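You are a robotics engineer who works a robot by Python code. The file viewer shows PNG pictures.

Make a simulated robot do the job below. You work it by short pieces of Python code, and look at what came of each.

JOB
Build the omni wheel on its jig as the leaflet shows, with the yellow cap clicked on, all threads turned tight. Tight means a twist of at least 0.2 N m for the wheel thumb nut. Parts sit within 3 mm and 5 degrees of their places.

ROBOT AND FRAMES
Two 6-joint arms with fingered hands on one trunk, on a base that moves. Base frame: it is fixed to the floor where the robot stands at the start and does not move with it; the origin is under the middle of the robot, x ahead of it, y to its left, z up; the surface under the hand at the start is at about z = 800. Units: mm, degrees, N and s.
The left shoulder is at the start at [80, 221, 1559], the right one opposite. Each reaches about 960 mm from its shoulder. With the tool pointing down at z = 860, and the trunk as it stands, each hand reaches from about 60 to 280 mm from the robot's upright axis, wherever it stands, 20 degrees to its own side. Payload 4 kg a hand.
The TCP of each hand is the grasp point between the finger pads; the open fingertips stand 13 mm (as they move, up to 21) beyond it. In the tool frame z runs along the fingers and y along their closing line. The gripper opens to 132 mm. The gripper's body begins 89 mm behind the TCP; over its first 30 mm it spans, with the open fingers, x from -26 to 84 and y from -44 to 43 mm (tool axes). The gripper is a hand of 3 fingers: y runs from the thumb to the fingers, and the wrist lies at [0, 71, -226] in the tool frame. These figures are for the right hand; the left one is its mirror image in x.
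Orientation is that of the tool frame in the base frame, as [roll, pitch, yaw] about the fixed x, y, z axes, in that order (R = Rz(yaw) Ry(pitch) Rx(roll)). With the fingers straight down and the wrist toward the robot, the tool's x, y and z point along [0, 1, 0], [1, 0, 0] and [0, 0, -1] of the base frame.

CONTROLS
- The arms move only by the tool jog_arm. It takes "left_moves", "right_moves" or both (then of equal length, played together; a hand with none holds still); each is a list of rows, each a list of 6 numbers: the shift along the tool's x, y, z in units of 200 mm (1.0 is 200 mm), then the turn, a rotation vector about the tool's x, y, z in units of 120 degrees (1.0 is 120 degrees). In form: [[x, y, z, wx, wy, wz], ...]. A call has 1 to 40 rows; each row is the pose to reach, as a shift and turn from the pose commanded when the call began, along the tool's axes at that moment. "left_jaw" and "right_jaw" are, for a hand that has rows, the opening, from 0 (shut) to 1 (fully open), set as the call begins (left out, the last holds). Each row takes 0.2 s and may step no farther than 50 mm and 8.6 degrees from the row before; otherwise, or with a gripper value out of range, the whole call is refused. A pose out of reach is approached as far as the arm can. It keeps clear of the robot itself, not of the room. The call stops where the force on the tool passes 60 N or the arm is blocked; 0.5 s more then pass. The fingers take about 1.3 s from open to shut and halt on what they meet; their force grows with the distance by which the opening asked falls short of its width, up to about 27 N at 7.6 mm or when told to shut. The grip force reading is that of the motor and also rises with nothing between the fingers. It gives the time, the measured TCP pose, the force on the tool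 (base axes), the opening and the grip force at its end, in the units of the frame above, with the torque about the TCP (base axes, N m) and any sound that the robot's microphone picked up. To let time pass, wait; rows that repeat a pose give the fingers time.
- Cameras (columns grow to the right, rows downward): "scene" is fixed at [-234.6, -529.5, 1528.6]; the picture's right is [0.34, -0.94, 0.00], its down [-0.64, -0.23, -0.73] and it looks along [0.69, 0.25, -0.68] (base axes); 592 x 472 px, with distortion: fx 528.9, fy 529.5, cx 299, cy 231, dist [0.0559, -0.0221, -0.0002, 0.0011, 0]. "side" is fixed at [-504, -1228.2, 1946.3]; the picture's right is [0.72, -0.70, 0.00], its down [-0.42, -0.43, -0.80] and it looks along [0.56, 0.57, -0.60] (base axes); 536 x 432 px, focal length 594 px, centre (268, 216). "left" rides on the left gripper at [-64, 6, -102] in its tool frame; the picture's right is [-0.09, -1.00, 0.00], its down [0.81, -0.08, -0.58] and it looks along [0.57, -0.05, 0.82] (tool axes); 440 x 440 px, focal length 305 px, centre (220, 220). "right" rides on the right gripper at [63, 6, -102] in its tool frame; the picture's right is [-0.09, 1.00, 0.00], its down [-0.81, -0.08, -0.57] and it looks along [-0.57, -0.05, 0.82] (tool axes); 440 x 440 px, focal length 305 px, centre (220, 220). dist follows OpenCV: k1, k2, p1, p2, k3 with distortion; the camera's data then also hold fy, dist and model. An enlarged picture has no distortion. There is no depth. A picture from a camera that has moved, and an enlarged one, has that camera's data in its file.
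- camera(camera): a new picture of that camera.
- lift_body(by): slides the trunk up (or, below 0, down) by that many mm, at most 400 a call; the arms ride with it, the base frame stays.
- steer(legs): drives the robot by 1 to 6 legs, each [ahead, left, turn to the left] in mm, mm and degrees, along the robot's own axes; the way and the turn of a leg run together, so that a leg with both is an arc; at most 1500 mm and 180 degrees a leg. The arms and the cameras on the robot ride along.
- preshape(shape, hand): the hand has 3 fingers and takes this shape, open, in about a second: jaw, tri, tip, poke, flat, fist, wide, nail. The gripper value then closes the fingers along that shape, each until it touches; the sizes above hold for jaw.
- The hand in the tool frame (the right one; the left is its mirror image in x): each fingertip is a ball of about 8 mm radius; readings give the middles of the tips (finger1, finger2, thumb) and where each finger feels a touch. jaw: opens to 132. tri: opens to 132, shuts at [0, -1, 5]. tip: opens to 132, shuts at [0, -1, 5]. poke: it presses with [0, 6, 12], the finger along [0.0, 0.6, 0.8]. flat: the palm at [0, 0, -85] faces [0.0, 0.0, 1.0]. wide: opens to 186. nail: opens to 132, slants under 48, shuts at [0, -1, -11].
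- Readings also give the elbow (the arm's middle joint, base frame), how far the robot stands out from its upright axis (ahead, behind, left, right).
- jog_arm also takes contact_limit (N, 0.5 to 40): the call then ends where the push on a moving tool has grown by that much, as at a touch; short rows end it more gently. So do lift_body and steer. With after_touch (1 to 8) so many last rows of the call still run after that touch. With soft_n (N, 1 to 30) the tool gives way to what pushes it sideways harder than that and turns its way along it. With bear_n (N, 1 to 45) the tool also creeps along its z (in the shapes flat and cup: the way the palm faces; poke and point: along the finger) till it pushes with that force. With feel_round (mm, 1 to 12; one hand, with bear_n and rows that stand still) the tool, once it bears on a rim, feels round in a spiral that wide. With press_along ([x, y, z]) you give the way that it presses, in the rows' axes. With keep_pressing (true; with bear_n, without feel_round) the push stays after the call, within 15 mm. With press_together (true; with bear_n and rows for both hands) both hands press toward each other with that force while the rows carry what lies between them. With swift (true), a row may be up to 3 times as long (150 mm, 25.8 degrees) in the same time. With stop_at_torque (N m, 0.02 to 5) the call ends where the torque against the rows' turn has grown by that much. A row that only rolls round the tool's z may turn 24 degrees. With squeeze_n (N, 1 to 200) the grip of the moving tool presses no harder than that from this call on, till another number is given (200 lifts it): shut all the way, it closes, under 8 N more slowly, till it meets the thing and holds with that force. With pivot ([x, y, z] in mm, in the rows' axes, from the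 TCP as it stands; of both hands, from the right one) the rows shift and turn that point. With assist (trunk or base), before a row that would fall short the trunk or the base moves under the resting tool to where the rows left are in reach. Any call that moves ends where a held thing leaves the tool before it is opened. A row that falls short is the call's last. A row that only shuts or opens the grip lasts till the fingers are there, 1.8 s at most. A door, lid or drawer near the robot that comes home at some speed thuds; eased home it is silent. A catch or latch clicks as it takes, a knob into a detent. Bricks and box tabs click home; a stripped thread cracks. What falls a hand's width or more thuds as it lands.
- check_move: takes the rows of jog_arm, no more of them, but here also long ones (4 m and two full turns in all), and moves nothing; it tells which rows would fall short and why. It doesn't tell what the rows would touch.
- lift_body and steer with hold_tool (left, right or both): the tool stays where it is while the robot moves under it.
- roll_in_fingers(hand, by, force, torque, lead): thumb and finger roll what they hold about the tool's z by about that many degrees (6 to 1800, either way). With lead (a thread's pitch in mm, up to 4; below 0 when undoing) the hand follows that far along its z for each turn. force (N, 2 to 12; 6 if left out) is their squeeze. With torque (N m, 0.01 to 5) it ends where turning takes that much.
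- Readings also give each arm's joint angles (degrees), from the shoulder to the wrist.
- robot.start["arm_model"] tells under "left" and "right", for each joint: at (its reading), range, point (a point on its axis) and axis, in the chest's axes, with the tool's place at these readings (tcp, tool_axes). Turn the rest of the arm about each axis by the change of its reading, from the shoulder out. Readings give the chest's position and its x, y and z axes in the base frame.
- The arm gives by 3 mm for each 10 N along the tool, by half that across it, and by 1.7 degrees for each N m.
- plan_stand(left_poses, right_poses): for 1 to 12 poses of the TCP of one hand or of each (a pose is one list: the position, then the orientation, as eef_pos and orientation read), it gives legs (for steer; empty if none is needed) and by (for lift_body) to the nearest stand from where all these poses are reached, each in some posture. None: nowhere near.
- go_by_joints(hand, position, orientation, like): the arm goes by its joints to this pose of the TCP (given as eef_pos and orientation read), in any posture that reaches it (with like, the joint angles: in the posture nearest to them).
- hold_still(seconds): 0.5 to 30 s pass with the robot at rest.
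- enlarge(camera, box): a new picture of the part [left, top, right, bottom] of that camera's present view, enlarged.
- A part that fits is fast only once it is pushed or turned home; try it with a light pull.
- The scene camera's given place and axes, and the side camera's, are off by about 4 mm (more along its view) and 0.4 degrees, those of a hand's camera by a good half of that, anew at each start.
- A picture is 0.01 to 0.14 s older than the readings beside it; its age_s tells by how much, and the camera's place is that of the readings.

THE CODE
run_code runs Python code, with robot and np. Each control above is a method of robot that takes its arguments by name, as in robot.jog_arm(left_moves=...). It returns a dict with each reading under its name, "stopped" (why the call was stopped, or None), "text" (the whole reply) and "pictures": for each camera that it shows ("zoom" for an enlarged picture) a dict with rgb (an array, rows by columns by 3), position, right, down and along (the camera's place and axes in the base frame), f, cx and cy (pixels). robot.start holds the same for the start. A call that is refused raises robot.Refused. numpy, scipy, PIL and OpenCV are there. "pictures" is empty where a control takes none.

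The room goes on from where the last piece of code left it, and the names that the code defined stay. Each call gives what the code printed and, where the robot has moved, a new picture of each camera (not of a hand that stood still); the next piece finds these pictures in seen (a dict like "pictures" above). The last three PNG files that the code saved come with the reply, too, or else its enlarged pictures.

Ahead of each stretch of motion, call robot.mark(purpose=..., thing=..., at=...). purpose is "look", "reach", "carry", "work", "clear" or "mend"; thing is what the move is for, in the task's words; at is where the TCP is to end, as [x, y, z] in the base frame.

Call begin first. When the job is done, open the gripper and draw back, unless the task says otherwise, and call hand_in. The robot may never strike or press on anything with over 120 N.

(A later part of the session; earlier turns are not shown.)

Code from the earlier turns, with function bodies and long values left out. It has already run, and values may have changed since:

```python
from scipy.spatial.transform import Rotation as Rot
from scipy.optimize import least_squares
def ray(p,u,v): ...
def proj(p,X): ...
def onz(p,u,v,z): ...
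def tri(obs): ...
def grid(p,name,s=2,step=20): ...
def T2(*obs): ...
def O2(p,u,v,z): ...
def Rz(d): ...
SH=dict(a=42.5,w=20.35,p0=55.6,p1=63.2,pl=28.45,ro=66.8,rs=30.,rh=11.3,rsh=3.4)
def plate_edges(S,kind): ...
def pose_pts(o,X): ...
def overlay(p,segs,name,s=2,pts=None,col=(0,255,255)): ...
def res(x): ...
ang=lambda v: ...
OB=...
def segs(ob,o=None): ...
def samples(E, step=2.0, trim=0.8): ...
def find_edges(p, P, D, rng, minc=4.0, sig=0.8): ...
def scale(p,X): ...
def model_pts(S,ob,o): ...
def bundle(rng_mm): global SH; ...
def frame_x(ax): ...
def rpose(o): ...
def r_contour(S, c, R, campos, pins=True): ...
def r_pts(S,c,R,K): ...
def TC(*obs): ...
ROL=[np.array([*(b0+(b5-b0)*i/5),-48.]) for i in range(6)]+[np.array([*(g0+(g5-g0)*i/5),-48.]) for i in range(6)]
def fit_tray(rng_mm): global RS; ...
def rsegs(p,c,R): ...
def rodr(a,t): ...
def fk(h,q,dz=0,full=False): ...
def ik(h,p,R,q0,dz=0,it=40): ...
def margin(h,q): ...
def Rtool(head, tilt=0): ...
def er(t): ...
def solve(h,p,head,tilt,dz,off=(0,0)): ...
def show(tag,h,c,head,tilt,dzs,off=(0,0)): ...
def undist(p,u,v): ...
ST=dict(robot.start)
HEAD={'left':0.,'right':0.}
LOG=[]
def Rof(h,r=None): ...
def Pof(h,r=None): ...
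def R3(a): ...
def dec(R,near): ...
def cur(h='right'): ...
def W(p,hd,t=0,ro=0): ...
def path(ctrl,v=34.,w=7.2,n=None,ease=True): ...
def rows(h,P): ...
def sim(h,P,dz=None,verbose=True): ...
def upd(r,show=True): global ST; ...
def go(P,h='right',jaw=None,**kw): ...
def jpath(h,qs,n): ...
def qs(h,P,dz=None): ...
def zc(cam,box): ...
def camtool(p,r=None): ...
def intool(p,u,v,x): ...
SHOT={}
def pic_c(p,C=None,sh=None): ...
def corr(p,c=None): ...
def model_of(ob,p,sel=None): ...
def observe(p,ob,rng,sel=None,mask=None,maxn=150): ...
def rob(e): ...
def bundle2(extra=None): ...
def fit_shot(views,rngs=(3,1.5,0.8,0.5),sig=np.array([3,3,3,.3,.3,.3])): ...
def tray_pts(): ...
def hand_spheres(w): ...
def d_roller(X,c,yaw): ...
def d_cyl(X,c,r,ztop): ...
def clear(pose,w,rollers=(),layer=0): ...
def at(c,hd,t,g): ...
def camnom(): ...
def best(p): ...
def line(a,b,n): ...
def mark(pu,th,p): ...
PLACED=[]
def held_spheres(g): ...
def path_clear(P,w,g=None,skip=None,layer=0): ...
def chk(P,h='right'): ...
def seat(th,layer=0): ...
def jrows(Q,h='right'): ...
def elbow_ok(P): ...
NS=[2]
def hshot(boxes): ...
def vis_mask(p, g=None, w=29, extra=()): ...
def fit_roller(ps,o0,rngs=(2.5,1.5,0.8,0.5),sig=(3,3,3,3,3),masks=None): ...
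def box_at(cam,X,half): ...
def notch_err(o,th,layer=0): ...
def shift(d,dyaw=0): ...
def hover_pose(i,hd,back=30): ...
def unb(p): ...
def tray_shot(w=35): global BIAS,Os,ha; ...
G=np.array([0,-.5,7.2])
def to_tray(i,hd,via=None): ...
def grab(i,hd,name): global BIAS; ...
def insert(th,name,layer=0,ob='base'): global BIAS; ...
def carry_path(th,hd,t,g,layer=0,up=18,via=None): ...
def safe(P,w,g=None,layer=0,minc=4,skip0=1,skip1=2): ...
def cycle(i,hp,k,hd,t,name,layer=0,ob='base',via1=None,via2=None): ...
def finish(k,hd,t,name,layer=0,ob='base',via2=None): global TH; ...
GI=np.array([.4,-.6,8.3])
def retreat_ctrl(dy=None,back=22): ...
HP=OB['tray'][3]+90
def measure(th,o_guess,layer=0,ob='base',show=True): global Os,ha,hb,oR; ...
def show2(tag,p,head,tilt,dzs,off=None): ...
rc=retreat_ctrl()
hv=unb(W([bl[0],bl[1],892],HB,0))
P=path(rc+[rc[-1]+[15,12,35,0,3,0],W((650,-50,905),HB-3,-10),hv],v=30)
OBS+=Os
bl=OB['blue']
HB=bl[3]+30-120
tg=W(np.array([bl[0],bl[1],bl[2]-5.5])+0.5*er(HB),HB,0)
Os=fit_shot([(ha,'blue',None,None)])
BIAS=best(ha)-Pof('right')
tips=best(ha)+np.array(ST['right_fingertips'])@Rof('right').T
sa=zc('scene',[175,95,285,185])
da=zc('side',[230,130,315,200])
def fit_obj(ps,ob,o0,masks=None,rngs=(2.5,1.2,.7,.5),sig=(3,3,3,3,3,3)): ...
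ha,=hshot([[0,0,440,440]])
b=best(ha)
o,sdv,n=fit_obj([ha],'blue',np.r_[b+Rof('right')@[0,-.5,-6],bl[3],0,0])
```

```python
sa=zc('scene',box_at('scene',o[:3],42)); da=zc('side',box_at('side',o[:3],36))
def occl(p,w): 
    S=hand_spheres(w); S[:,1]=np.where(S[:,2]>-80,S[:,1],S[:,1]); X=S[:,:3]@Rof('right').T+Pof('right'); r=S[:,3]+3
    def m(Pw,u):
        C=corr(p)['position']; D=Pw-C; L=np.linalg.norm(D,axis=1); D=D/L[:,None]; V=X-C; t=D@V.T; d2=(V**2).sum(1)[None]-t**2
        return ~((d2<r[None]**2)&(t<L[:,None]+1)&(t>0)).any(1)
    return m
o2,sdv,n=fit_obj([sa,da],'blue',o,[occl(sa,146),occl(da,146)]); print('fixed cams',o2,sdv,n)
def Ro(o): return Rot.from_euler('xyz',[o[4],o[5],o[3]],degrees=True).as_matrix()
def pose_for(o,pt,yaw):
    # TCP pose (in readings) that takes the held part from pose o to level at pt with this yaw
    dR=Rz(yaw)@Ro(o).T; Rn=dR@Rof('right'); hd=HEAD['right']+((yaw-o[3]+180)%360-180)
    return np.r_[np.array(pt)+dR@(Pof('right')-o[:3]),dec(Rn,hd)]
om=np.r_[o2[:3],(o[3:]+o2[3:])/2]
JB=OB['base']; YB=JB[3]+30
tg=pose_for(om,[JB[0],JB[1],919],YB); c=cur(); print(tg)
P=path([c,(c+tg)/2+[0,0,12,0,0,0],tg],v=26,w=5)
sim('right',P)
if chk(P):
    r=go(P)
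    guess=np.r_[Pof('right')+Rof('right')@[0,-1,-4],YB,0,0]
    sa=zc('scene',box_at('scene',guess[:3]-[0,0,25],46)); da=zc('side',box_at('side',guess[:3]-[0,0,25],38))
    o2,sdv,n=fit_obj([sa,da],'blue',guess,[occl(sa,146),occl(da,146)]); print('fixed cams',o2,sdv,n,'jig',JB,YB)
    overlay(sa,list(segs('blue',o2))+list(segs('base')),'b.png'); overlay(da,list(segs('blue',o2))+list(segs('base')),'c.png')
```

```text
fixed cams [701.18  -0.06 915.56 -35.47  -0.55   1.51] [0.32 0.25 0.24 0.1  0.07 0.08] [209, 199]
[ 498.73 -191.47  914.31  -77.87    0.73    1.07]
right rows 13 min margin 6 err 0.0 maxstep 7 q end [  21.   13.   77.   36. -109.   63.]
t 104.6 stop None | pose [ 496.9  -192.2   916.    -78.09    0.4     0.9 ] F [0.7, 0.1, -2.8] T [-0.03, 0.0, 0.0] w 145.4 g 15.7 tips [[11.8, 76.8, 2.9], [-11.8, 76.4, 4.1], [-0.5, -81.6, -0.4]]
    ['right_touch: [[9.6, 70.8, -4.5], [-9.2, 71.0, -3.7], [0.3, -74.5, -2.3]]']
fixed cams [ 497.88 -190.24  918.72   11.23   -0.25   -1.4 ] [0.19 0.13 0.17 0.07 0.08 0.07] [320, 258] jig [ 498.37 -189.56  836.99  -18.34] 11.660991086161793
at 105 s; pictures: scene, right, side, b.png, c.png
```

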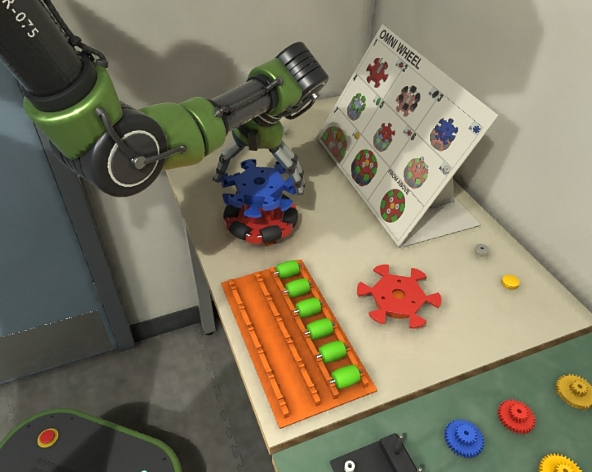

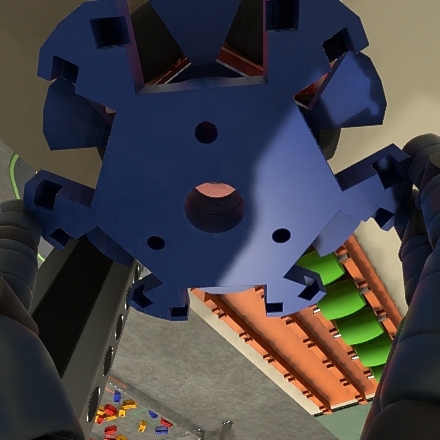

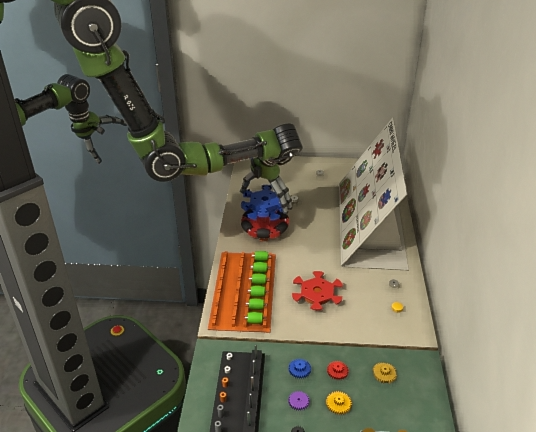

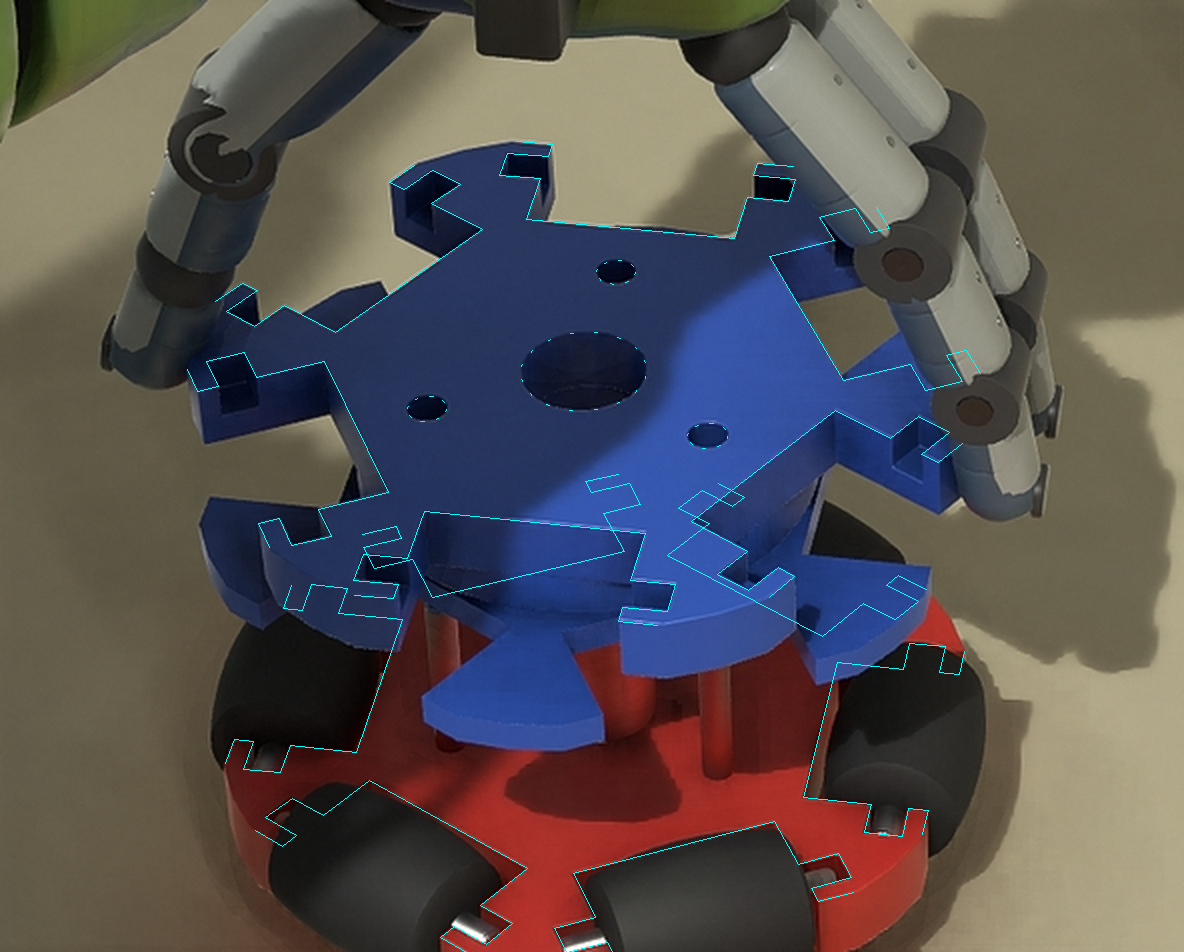

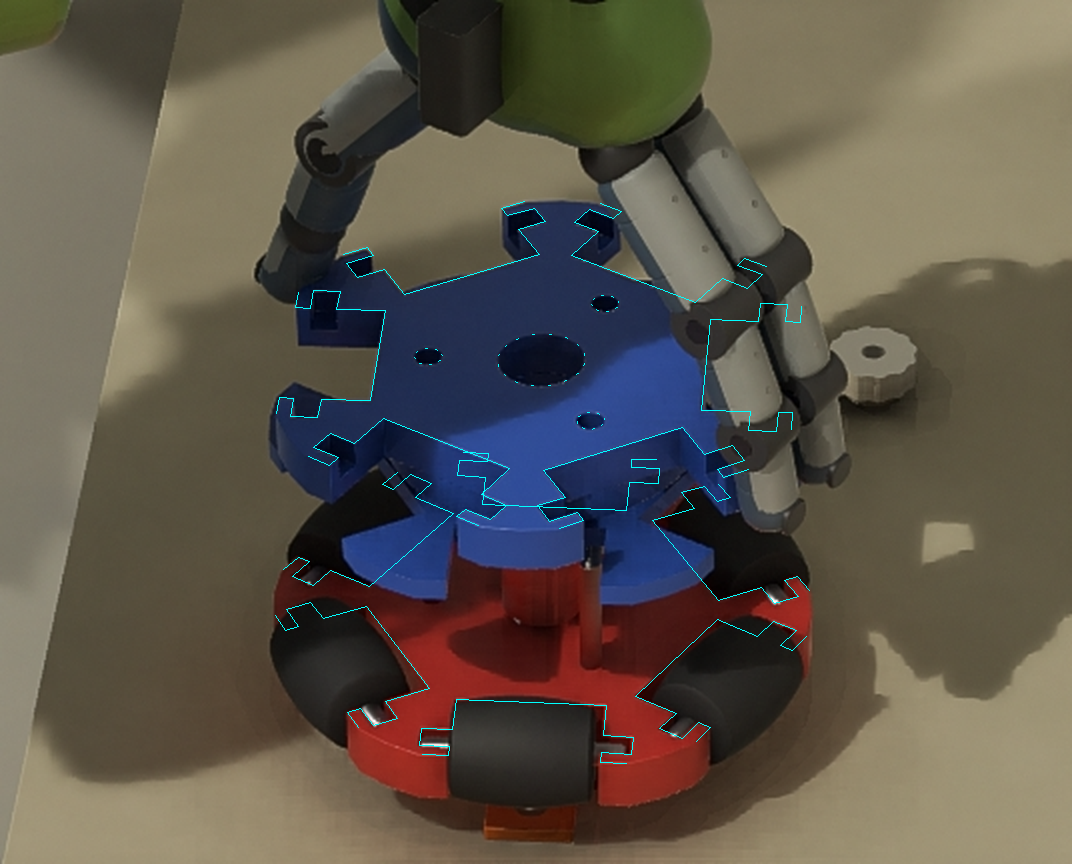

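```python
Rin0=Rof('right',LOG[-2]).T@Ro(o)
ha,=hshot([[0,0,440,440]]); b=best(ha)
o3,sdv,n=fit_obj([ha],'blue',o2); print(o3,'in tool',Rof('right').T@(o3[:3]-b))
Rin1=Rof('right').T@Ro(o3); print('change in hand (tool axes, deg)',np.degrees(Rot.from_matrix(Rin1@Rin0.T).as_rotvec()))
overlay(ha,segs('blue',o3),'a.png')
for p in (sa,da):
    ob_=observe(p,'base',0.6,mask=lambda Pw,u:(Pw[:,:2]-JB[:2])@er(222)>25)
    e=((proj(corr(p),pose_pts(JB,ob_['P']))-ob_['uv'])*ob_['n']).sum(1)
    sh=np.linalg.lstsq(ob_['n'][np.abs(e)<1.5],e[np.abs(e)<1.5],rcond=None)[0]; print(p['cam'],'px shift',sh,'mm',sh/np.median(ob_['sc']))
```

```text
[ 496.5  -190.64  919.5    11.23   -0.36   -1.28] in tool [ 0.24 -1.52 -3.24]
change in hand (tool axes, deg) [-0.06  1.41  0.19]
Traceback (most recent call last):
  File "code50", line 8, in <module>
    ob_=observe(p,'base',0.6,mask=lambda Pw,u:(Pw[:,:2]-JB[:2])@er(222)>25)
  File "code26", line 27, in observe
    if mask is not None: ins&=mask(Pw,u)
                              ~~~~^^^^^^
  File "code50", line 8, in <lambda>
    ob_=observe(p,'base',0.6,mask=lambda Pw,u:(Pw[:,:2]-JB[:2])@er(222)>25)
                                              ~~~~~~~~~~~~~~~~~^~~~~~~~
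ValueError: matmul: Input operand 1 has a mismatch in its core dimension 0, with gufunc signature (n?,k),(k,m?)->(n?,m?) (size 3 is different from 2)
at 105 s; pictures: a.png
```

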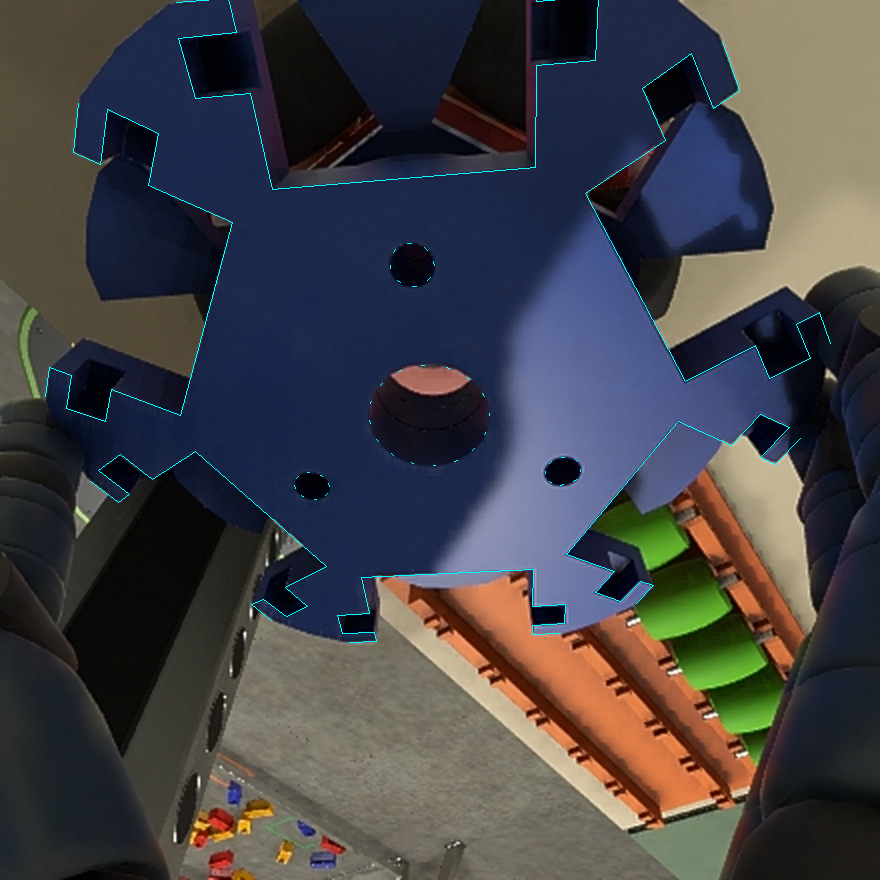

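```python
for p in (sa,da):
    ob_=observe(p,'base',0.6,mask=lambda Pw,u:(Pw-JB[:3])@er(222)>25)
    e=((proj(corr(p),pose_pts(JB,ob_['P']))-ob_['uv'])*ob_['n']).sum(1)
    sh=np.linalg.lstsq(ob_['n'][np.abs(e)<1.5],e[np.abs(e)<1.5],rcond=None)[0]; print(p['cam'],'px shift',sh,'mm',sh/np.median(ob_['sc']))
om=np.r_[o2[:3],(o3[3:]+o2[3:])/2]
P=np.array([pose_for(om,[JB[0],JB[1],z],YB) for z in (917,914,911.5,909,906.5,904,901,897)])
mark('carry','blue plate',pose_for(om,[JB[0],JB[1],864.5],YB))
r=go(P,contact_limit=5)
def look_plate(ob,guess,w=146):
    global sa,da
    sa=zc('scene',box_at('scene',guess[:3]-[0,0,15],44)); da=zc('side',box_at('side',guess[:3]-[0,0,15],37))
    o2,sdv,n=fit_obj([sa,da],ob,guess,[occl(sa,w),occl(da,w)]); print('plate',o2,n,'off jig',o2[:2]-JB[:2],o2[3]-YB)
    overlay(sa,list(segs(ob,o2)),'b.png'); overlay(da,list(segs(ob,o2)),'c.png'); return o2
o2=look_plate('blue',np.r_[JB[:2],Pof('right')[2]+3,YB,0,0])
```

```text
scene px shift [ 0.3  -0.22] mm [ 0.11 -0.08]
side px shift [ 0.58 -0.05] mm [ 0.31 -0.03]
t 106.6 stop None | pose [ 496.8 -190.   895.2  -77.7    0.6   -0.2] F [-0.2, -0.4, -3.1] T [-0.01, 0.0, 0.01] w 145.3 g 15.7 tips [[11.8, 76.8, 2.9], [-12.6, 77.0, 3.6], [-0.5, -81.6, -0.4]]
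    ['right_touch: [[8.7, 70.8, -3.6], [-9.3, 70.3, -4.5], [-0.3, -75.1, -2.0]]']
plate [ 498.46 -189.14  897.86   11.65   -0.04    0.35] [319, 259] off jig [0.09 0.42] -0.006600714802155849
at 107 s; pictures: scene, right, side, b.png, c.png
```

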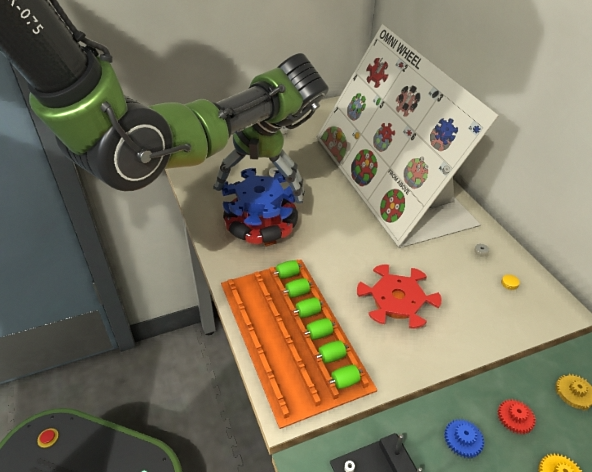

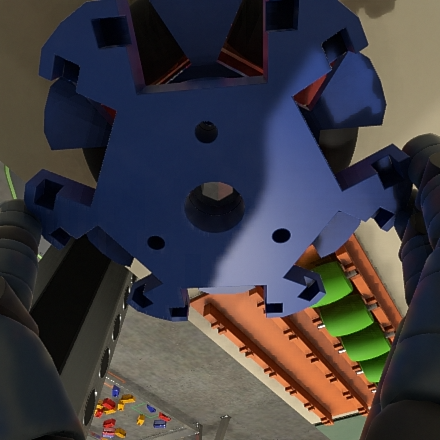

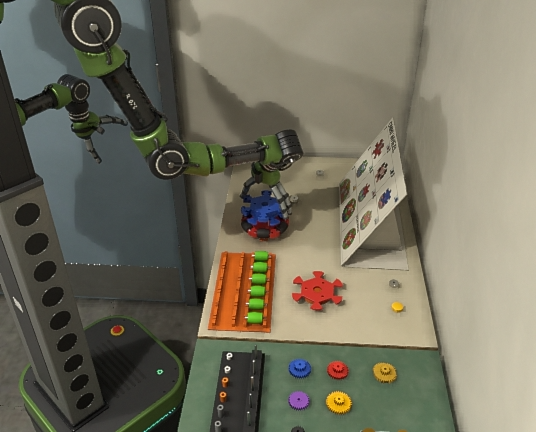

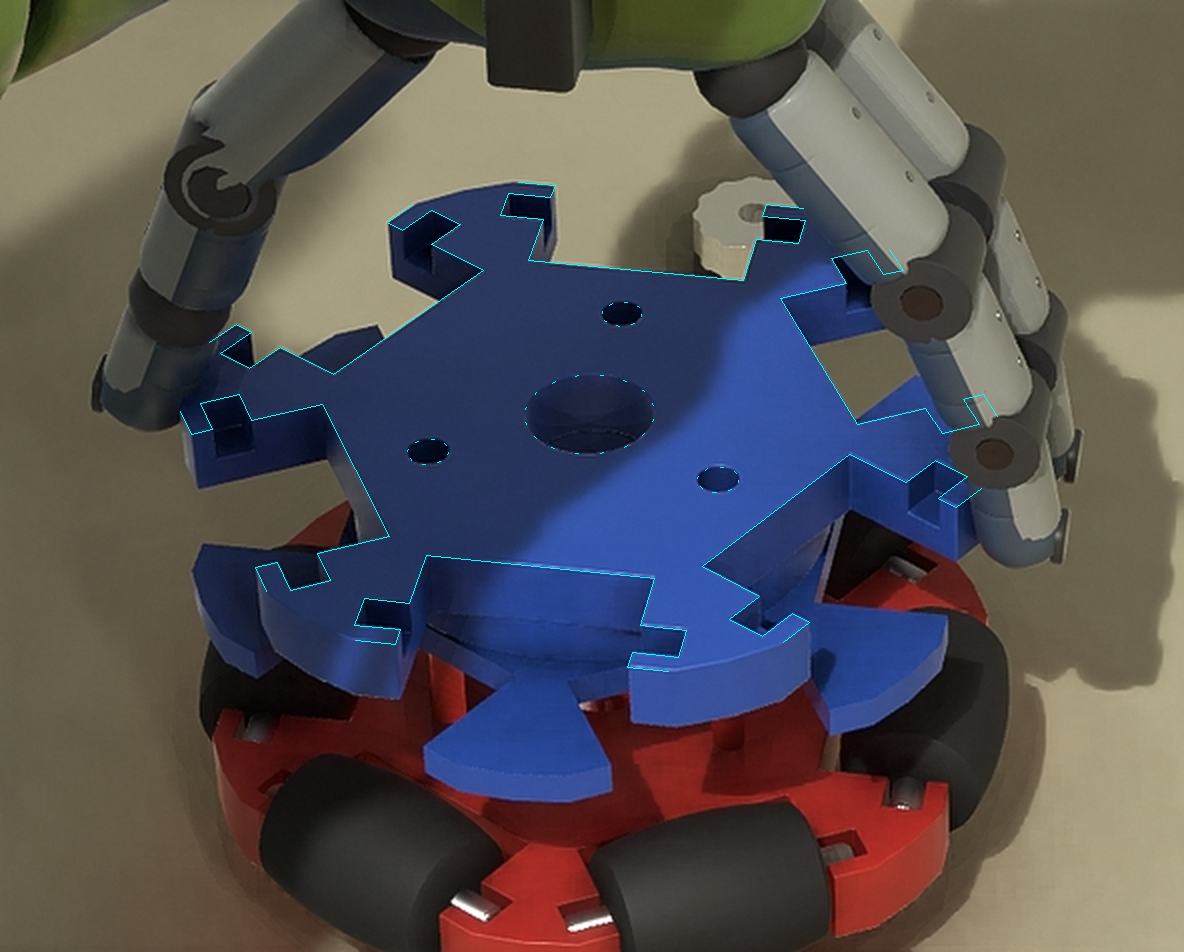

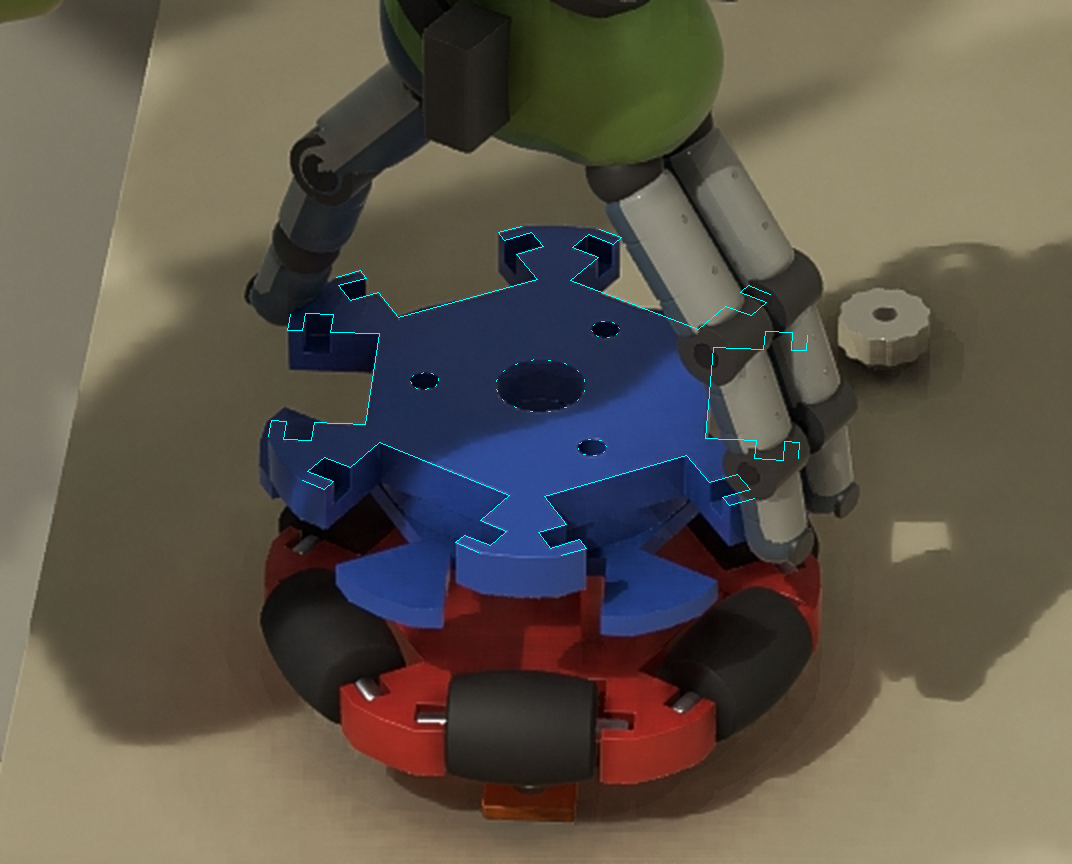

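```python
P=np.array([shift([0,-.3,-z]) for z in (4,9,14,18,22,26,29,31.5,33.5,35)])
r=go(P,contact_limit=6)
o2=look_plate('blue',np.r_[JB[:2],max(864,Pof('right')[2]+3),YB,0,0])
```

```text
t 109.5 stop stopped in row 10 (right hand): the force on the tool changed by as much as was asked; the commanded pose now lies on the row's line, as far along as the tool got | pose [ 499.6 -189.9  862.3  -77.5    0.8   -0.1] F [-1.2, 0.9, 6.0] T [0.23, 0.05, 0.06] w 127.8 g 16.2 tips [[11.4, 72.5, 6.0], [-12.3, 73.9, 5.1], [0.2, -79.7, 0.4]]
    ['right_touch: [[9.7, 68.6, -1.9], [-10.1, 70.8, -3.4], [-0.8, -74.9, -0.7]]']
plate [ 498.58 -189.31  865.36   11.04    0.03   -0.03] [307, 258] off jig [0.22 0.25] -0.6232166951896776
at 109 s; pictures: scene, right, side, b.png, c.png
```

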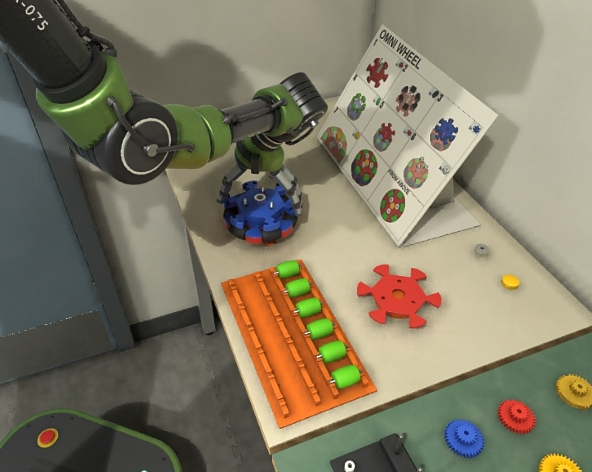

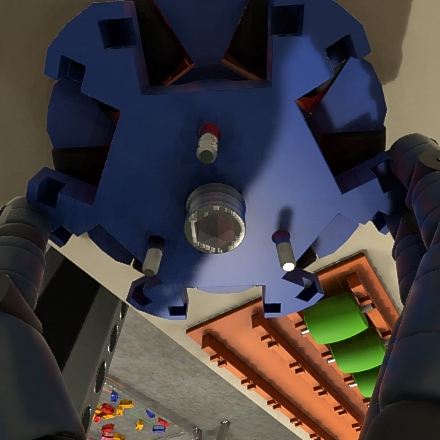

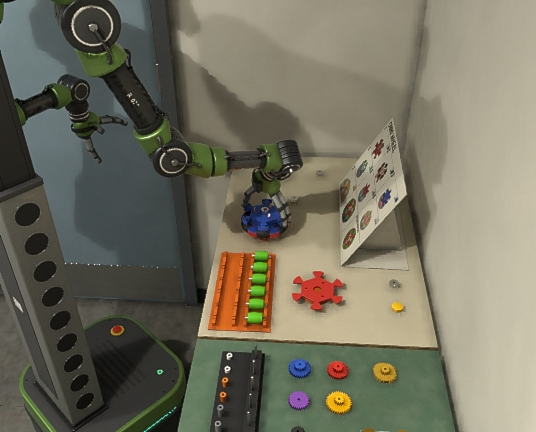

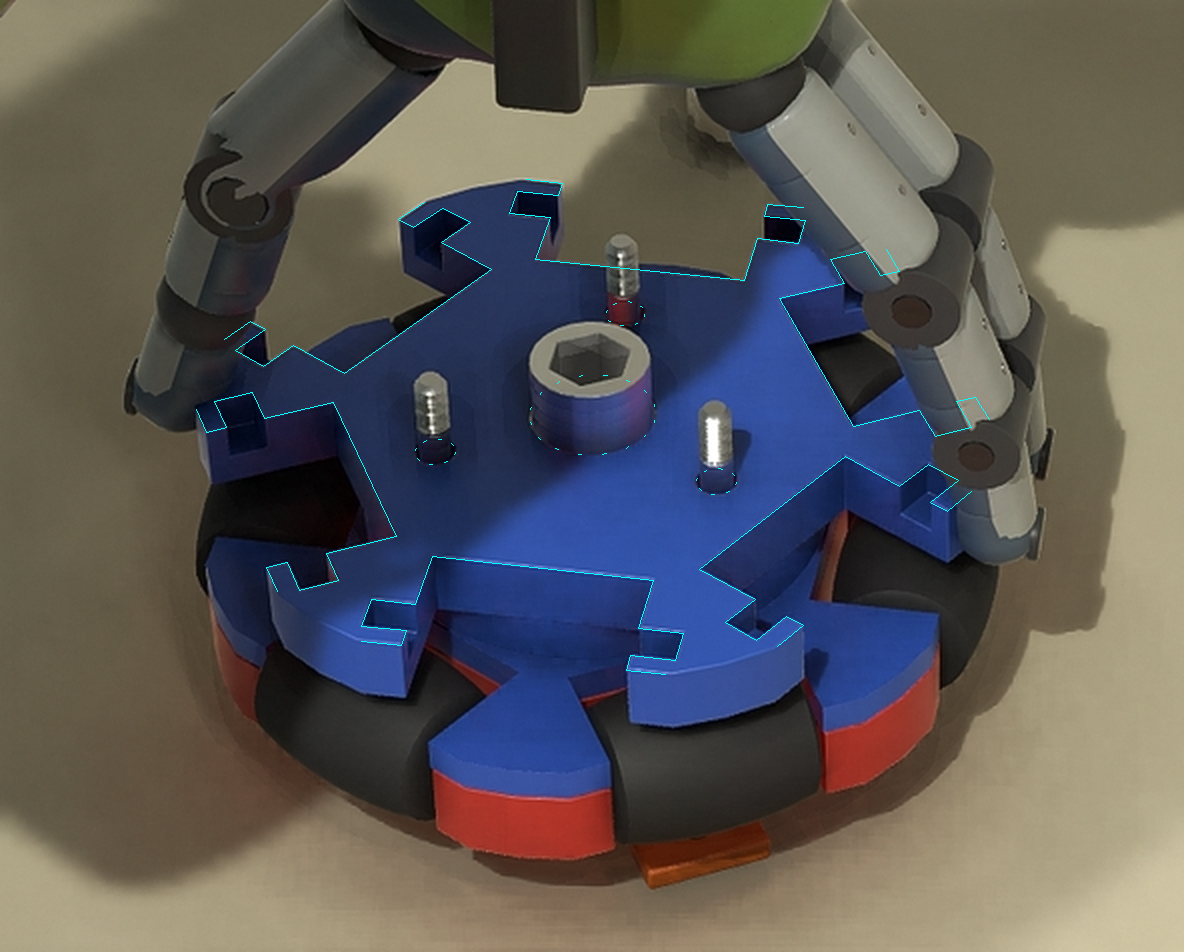

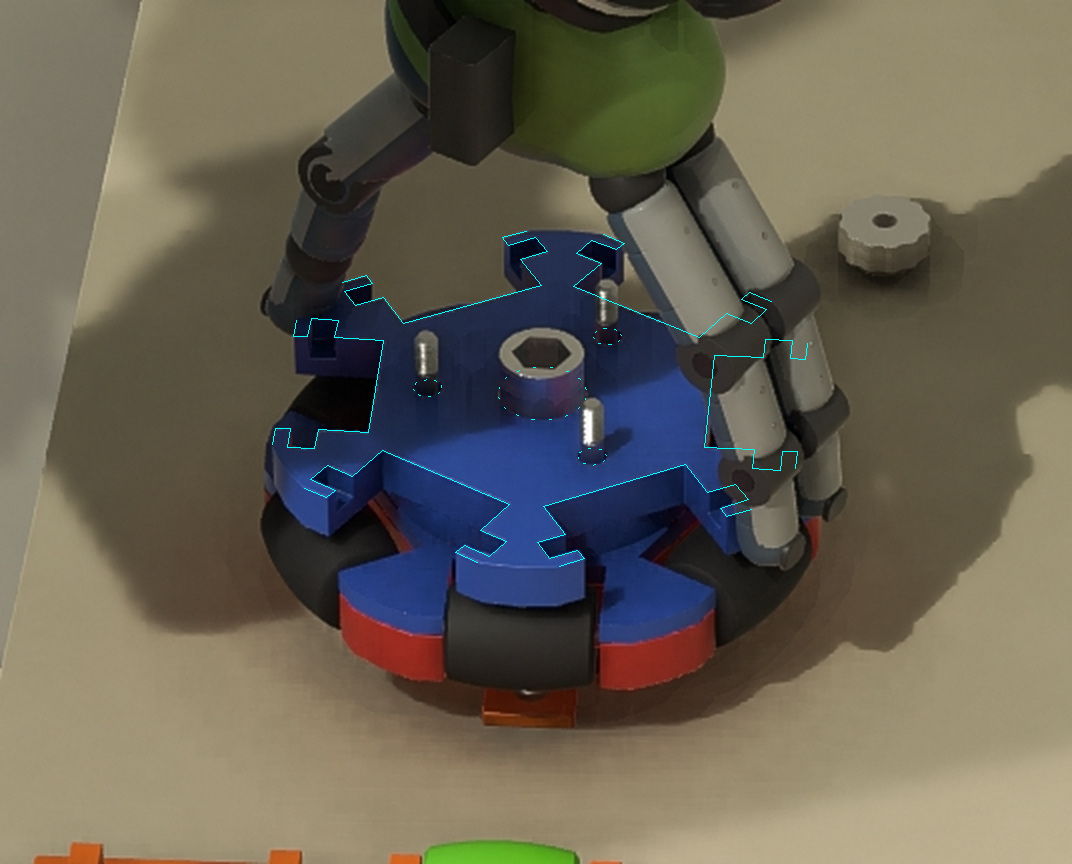

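```python
mark('clear','blue plate',cur()+[0,0,48,0,0,0])
P=np.array([shift([0,0,z]) for z in (0,0.5,1,6,18,34,48)])
r=go(P,jaw=164/186)
o2=look_plate('blue',np.r_[JB[:2],865.3,YB-.5,0,0],164)
OB['blue2']=np.array([o2[0],o2[1],o2[2],o2[3]])
def seat(th,layer=0): return OB['blue2' if layer else 'base'][:3]+60*er(th)+[0,0,-3.7]
WMAX=186.
hv,tg=hover_pose(6,HP-180); BIAS=np.zeros(3); c=cur()
f=hv.copy(); f[:3]-=R3(hv[3:])[:,2]*14
P=path([c,c+(hv-c)*[.2,.2,0,.25,.3,.3]+[0,0,8,0,0,0],hv+(c-hv)*[.08,.08,0,.1,.1,.1]+[0,0,55,0,0,0],f,hv],w=6)
assert safe(P,35,None,1)
mark('reach','first green roller',tg)
r=go(P,jaw=35/WMAX)
```

```text
t 113.0 stop None | pose [ 498.6 -191.3  909.9  -77.6    0.7   -0.1] F [-0.1, 0.5, -0.8] T [0.0, -0.01, 0.0] w 163.7 g 0.1 tips [[12.5, 90.7, -5.1], [-12.3, 89.6, -5.5], [-0.1, -90.8, -5.6]]
plate [ 498.19 -188.97  865.27   10.59    0.06   -0.02] [346, 327] off jig [-0.18  0.59] -1.0721466200193426
right rows 13 min margin 6 err 0.0 maxstep 4 q end [ 32.  -2.  87.  24. -78. 102.]
clear [15 18 19 23 28 29 30 27 22 21 22 15 10] elbow 18.4
t 116.1 stop None | pose [ 392.5  -282.8   857.   -138.15  -15.     -0.21] F [-0.2, -0.3, 0.7] T [0.0, 0.03, -0.03] w 33.7 g 0.2 tips [[12.1, 24.8, 6.1], [-12.9, 26.5, 6.2], [0.1, -27.4, 3.7]]
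at 116 s; pictures: scene, right, side, b.png, c.png
```

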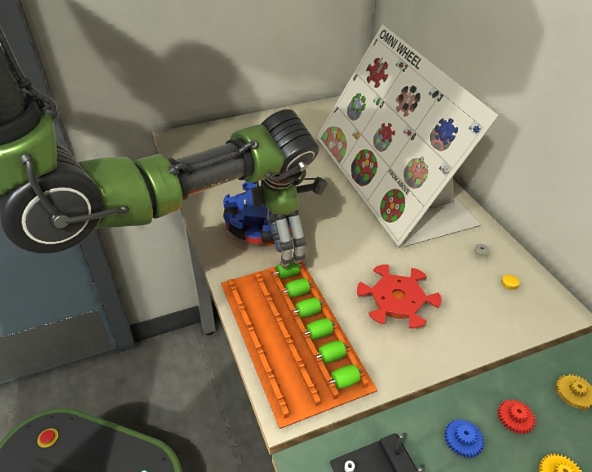

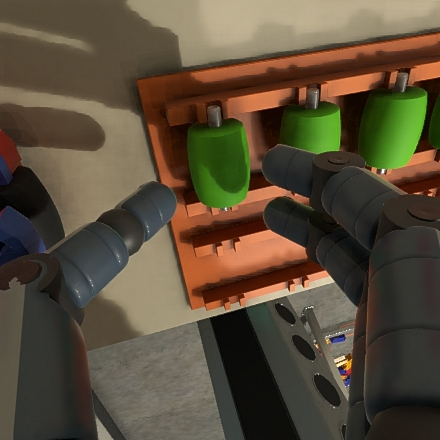

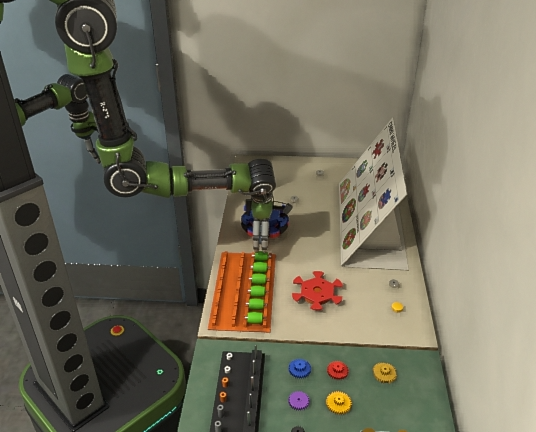

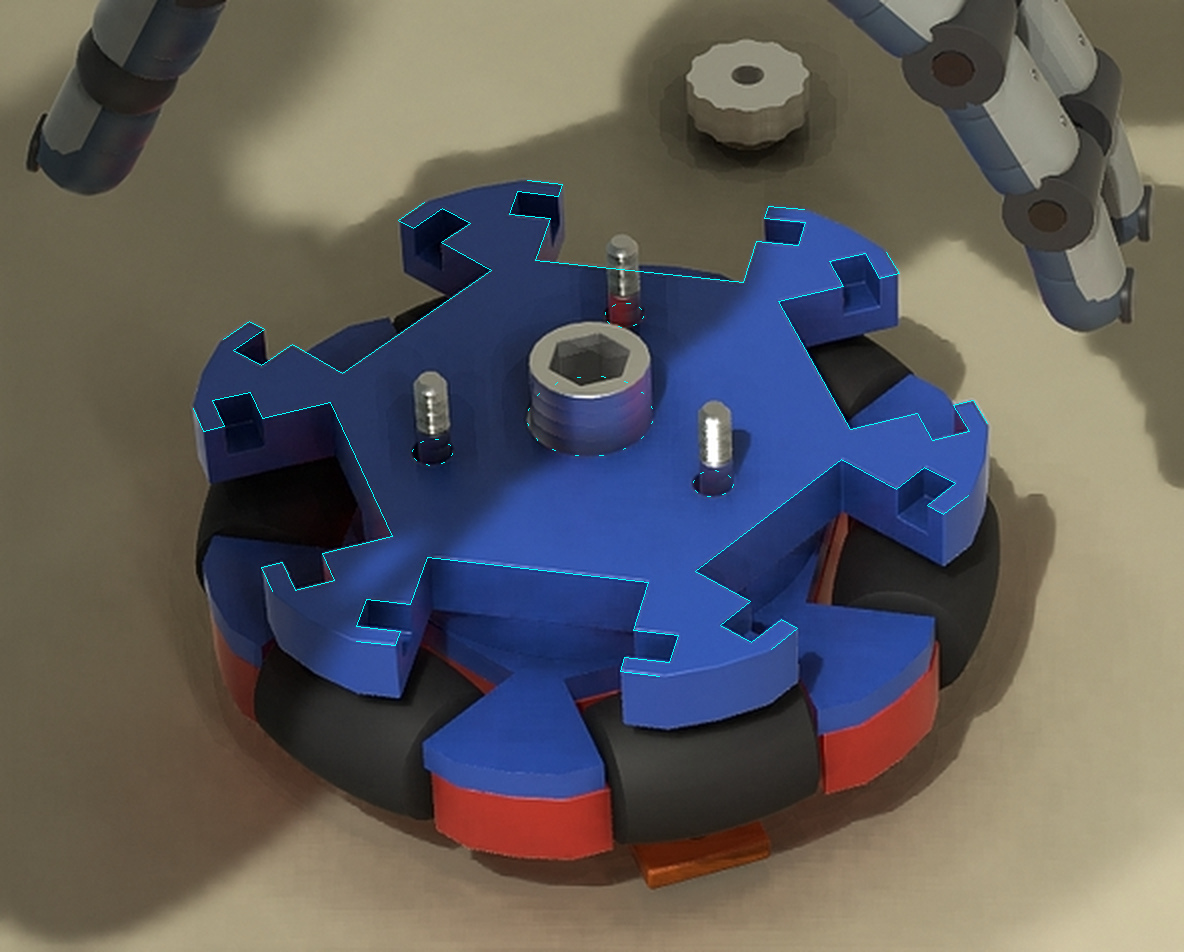

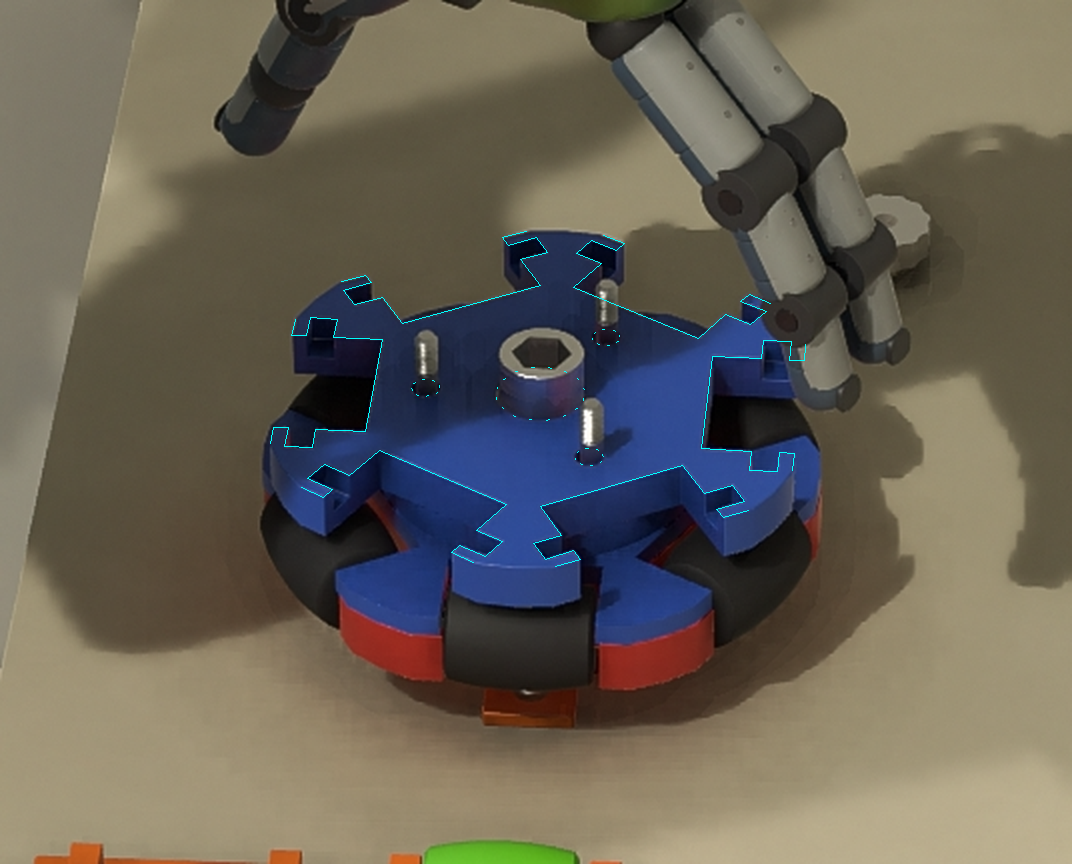

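```python
for t in (-15,-12,-10):
    tg=at(ROL[6][:3],HP-180,t,G); S=hand_spheres(35); X=S[:,:3]@R3(tg[3:]).T+tg[:3]
    print(t,clear(tg,35,[7]),'wheel',(d_cyl(X,JB,73.5,865.4)-S[:,3]).min())
for th,hd in [(10.6,-169.4),(70.6,-109.4),(130.6,-49.4),(190.6,10.6),(250.6,70.6),(310.6,130.6)]:
    for t in (-30,-35):
        show2('gr %d %d'%(th,t),at(seat(th,1),hd,t,GI)[:3],hd,t,(-20,))
print(clear(at(seat(10.6,1),-169.4,-32,GI),35,[7],1))
```

```text
-15 {'table': 3.5, 'rol': 2.9, 'stud': 49.5, 'hub': 65.6, 'plate': 34.9} wheel 3.129078862657778
-12 {'table': 4.9, 'rol': 1.7, 'stud': 51.5, 'hub': 67.7, 'plate': 38.2} wheel 5.181414762077168
-10 {'table': 5.8, 'rol': 0.7, 'stud': 52.9, 'hub': 69.1, 'plate': 40.5} wheel 6.640258315253121
gr 10 -30      |    7   29   44    3  -64  160 e  0 m 11
gr 10 -35      |    6   36   30    1  -62  162 e  0 m  9
gr 70 -30      |   -2   13   69    9  -78  110 e  0 m 36
gr 70 -35      |   -4   14   65    4  -78  113 e  0 m 36
gr 130 -30     |    0   -5   90    7  -92   48 e  0 m 22
gr 130 -35     |   -2   -6   91    3  -87   51 e  0 m 27
gr 190 -30     |   19   -7   93   -5  -94  -30 e  0 m 20
gr 190 -35     |   21  -10   94   -2  -88  -32 e  0 m 26
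gr 250 -30     |   27    8   75   -9  -82  -96 e  0 m 32
gr 250 -35     |   30    9   73   -4  -81 -100 e  0 m 33
gr 310 -30     |   19   26   49   -5  -67 -148 e  0 m 23
gr 310 -35     |   20   31   39   -2  -66 -150 e  0 m 21
{'table': 41.5, 'rol': 212.9, 'stud': 3.2, 'hub': 21.5, 'plate': 5.0, 'arms': 6.0}
at 116 s; pictures: none, as the robot has not moved
```

```python
def insert(th,name,layer=0,ob='base'):
    global BIAS
    o=measure(th,GI,layer,ob,show=True); e=notch_err(o,th,layer)
    assert abs(e[0])<6 and abs(e[1])<6 and abs(e[3])<3 and 10<e[2]<26 and len(Os[0]['P'])>40
    d=seat(th,layer)+0.1*er(th)+0.3*er(th+90)-o[:3]; dy=-e[3]*0.6 if abs(e[3])>0.6 else 0
    P=np.array([shift([d[0]*.8,d[1]*.8,-1],dy*.8),shift([d[0],d[1],min(-2,d[2]+13)],dy)]+[shift([d[0],d[1],d[2]+z],dy) for z in (9,5.5,2.7,0.5)])
    mark('carry',name,P[-1]); r=go(P,contact_limit=4)
    o=measure(th,GI,layer,ob,show=True); e=notch_err(o,th,layer)
    if e[2]<2.6 and abs(e[0])<1.5 and abs(e[1])<1.6 and abs(e[4])<3:
        mark('clear',name,cur())
        upd(robot.jog_arm(right_moves=[[0]*6],right_jaw=35/WMAX))
        o=measure(th,GI+Rof('right').T@[0,0,-e[2]],layer,ob,show=True); e=notch_err(o,th,layer); BIAS=best(ha)-Pof('right')
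        PLACED.append((seat(th,layer),th+90)); return True
    print('NOT SEATED'); return False
GI=np.array([-.3,-.3,8.])
grab(6,HP-180,'first green roller')
finish(0,-169,-32,'first green roller',1,'blue2',via2=[W((385,-295,915),-142,-17),W((480,-245,945),-158,-26),W((575,-180,935),-169,-32)])
```

```text
tray shot [ 0.18  0.57  0.89 -0.06 -0.04  0.14] 131 bias [ 0.49  0.23 -0.04]
hover error [-0.13  0.53 -0.09 -0.03  0.   -0.21]
t 117.9 stop None | pose [ 386.5  -288.1   828.8  -138.15  -15.     -0.21] F [-0.6, -0.6, 0.4] T [0.01, 0.02, -0.02] w 33.7 g 0.1 tips [[12.1, 24.8, 6.1], [-12.9, 26.5, 6.2], [0.1, -27.4, 3.7]]
t 119.0 stop None | pose [ 386.6  -288.3   828.5  -138.15  -15.     -0.21] F [0.2, 0.7, -0.3] T [0.01, 0.01, 0.0] w 24.6 g 8.3 tips [[12.6, 19.7, 4.7], [-12.3, 20.1, 4.9], [0.5, -21.2, 3.7]]
    ['right_touch: [[9.2, 14.2, 4.7], [-9.7, 14.7, 4.7], [0.1, -13.9, 3.7]]']
right rows 12 min margin 10 err 0.0 maxstep 11 q end [  7.  30.  46.   3. -69. 162.]
clear [ 6 20 39 43 44 38 37 40 34 26 10  0] elbow 18.4
t 122.0 stop None | pose [ 561.5  -176.6   887.6  -169.29  -31.7     0.35] F [-0.4, -0.2, 0.5] T [0.01, 0.03, 0.03] w 23.5 g 8.0 tips [[12.2, 18.9, 5.8], [-12.0, 19.1, 4.4], [0.5, -21.2, 3.7]]
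    ['right_touch: [[10.0, 12.9, 5.2], [-9.5, 13.1, 6.5], [0.3, -15.7, 3.6]]']
shot [-0.77  0.36 -0.45 -0.06 -0.05 -0.13] [150, 19] in tool [-0.63 -0.6   7.02] [48] | err r,a,z,yaw,pitch [ 2.11  0.34 19.21  0.57  0.56]
t 123.6 stop None | pose [ 559.7  -176.5   867.8  -169.29  -31.7     0.35] F [1.2, -0.1, 1.3] T [0.03, 0.03, -0.01] w 20.9 g 8.6 tips [[12.0, 14.4, 4.4], [-12.0, 16.1, 3.4], [0.0, -17.6, 3.9]]
    ['right_touch: [[11.1, 12.2, 5.9], [-10.9, 12.7, 5.0], [0.0, -13.7, 4.2]]']
shot [-1.39  0.11 -1.31 -0.06 -0.07  0.16] [106, 26] in tool [-0.71 -1.07  8.32] [37] | err r,a,z,yaw,pitch [-0.24  1.2  -0.28  0.12  0.84]
t 125.0 stop None | pose [ 558.   -175.6   866.5  -169.29  -31.7     0.35] F [0.3, 0.0, -0.3] T [0.0, -0.01, 0.0] w 34.8 g 0.0 tips [[12.5, 24.4, 5.0], [-12.4, 25.0, 5.3], [-0.1, -26.0, 3.3]]
shot [-0.44 -0.54 -1.38 -0.2  -0.05  0.1 ] [109, 31] in tool [-0.26 -1.66  6.78] [33] | err r,a,z,yaw,pitch [ 0.14  0.78  0.35 -1.91  1.46]
at 125 s; pictures: scene, right, side, c.png, a.png
```

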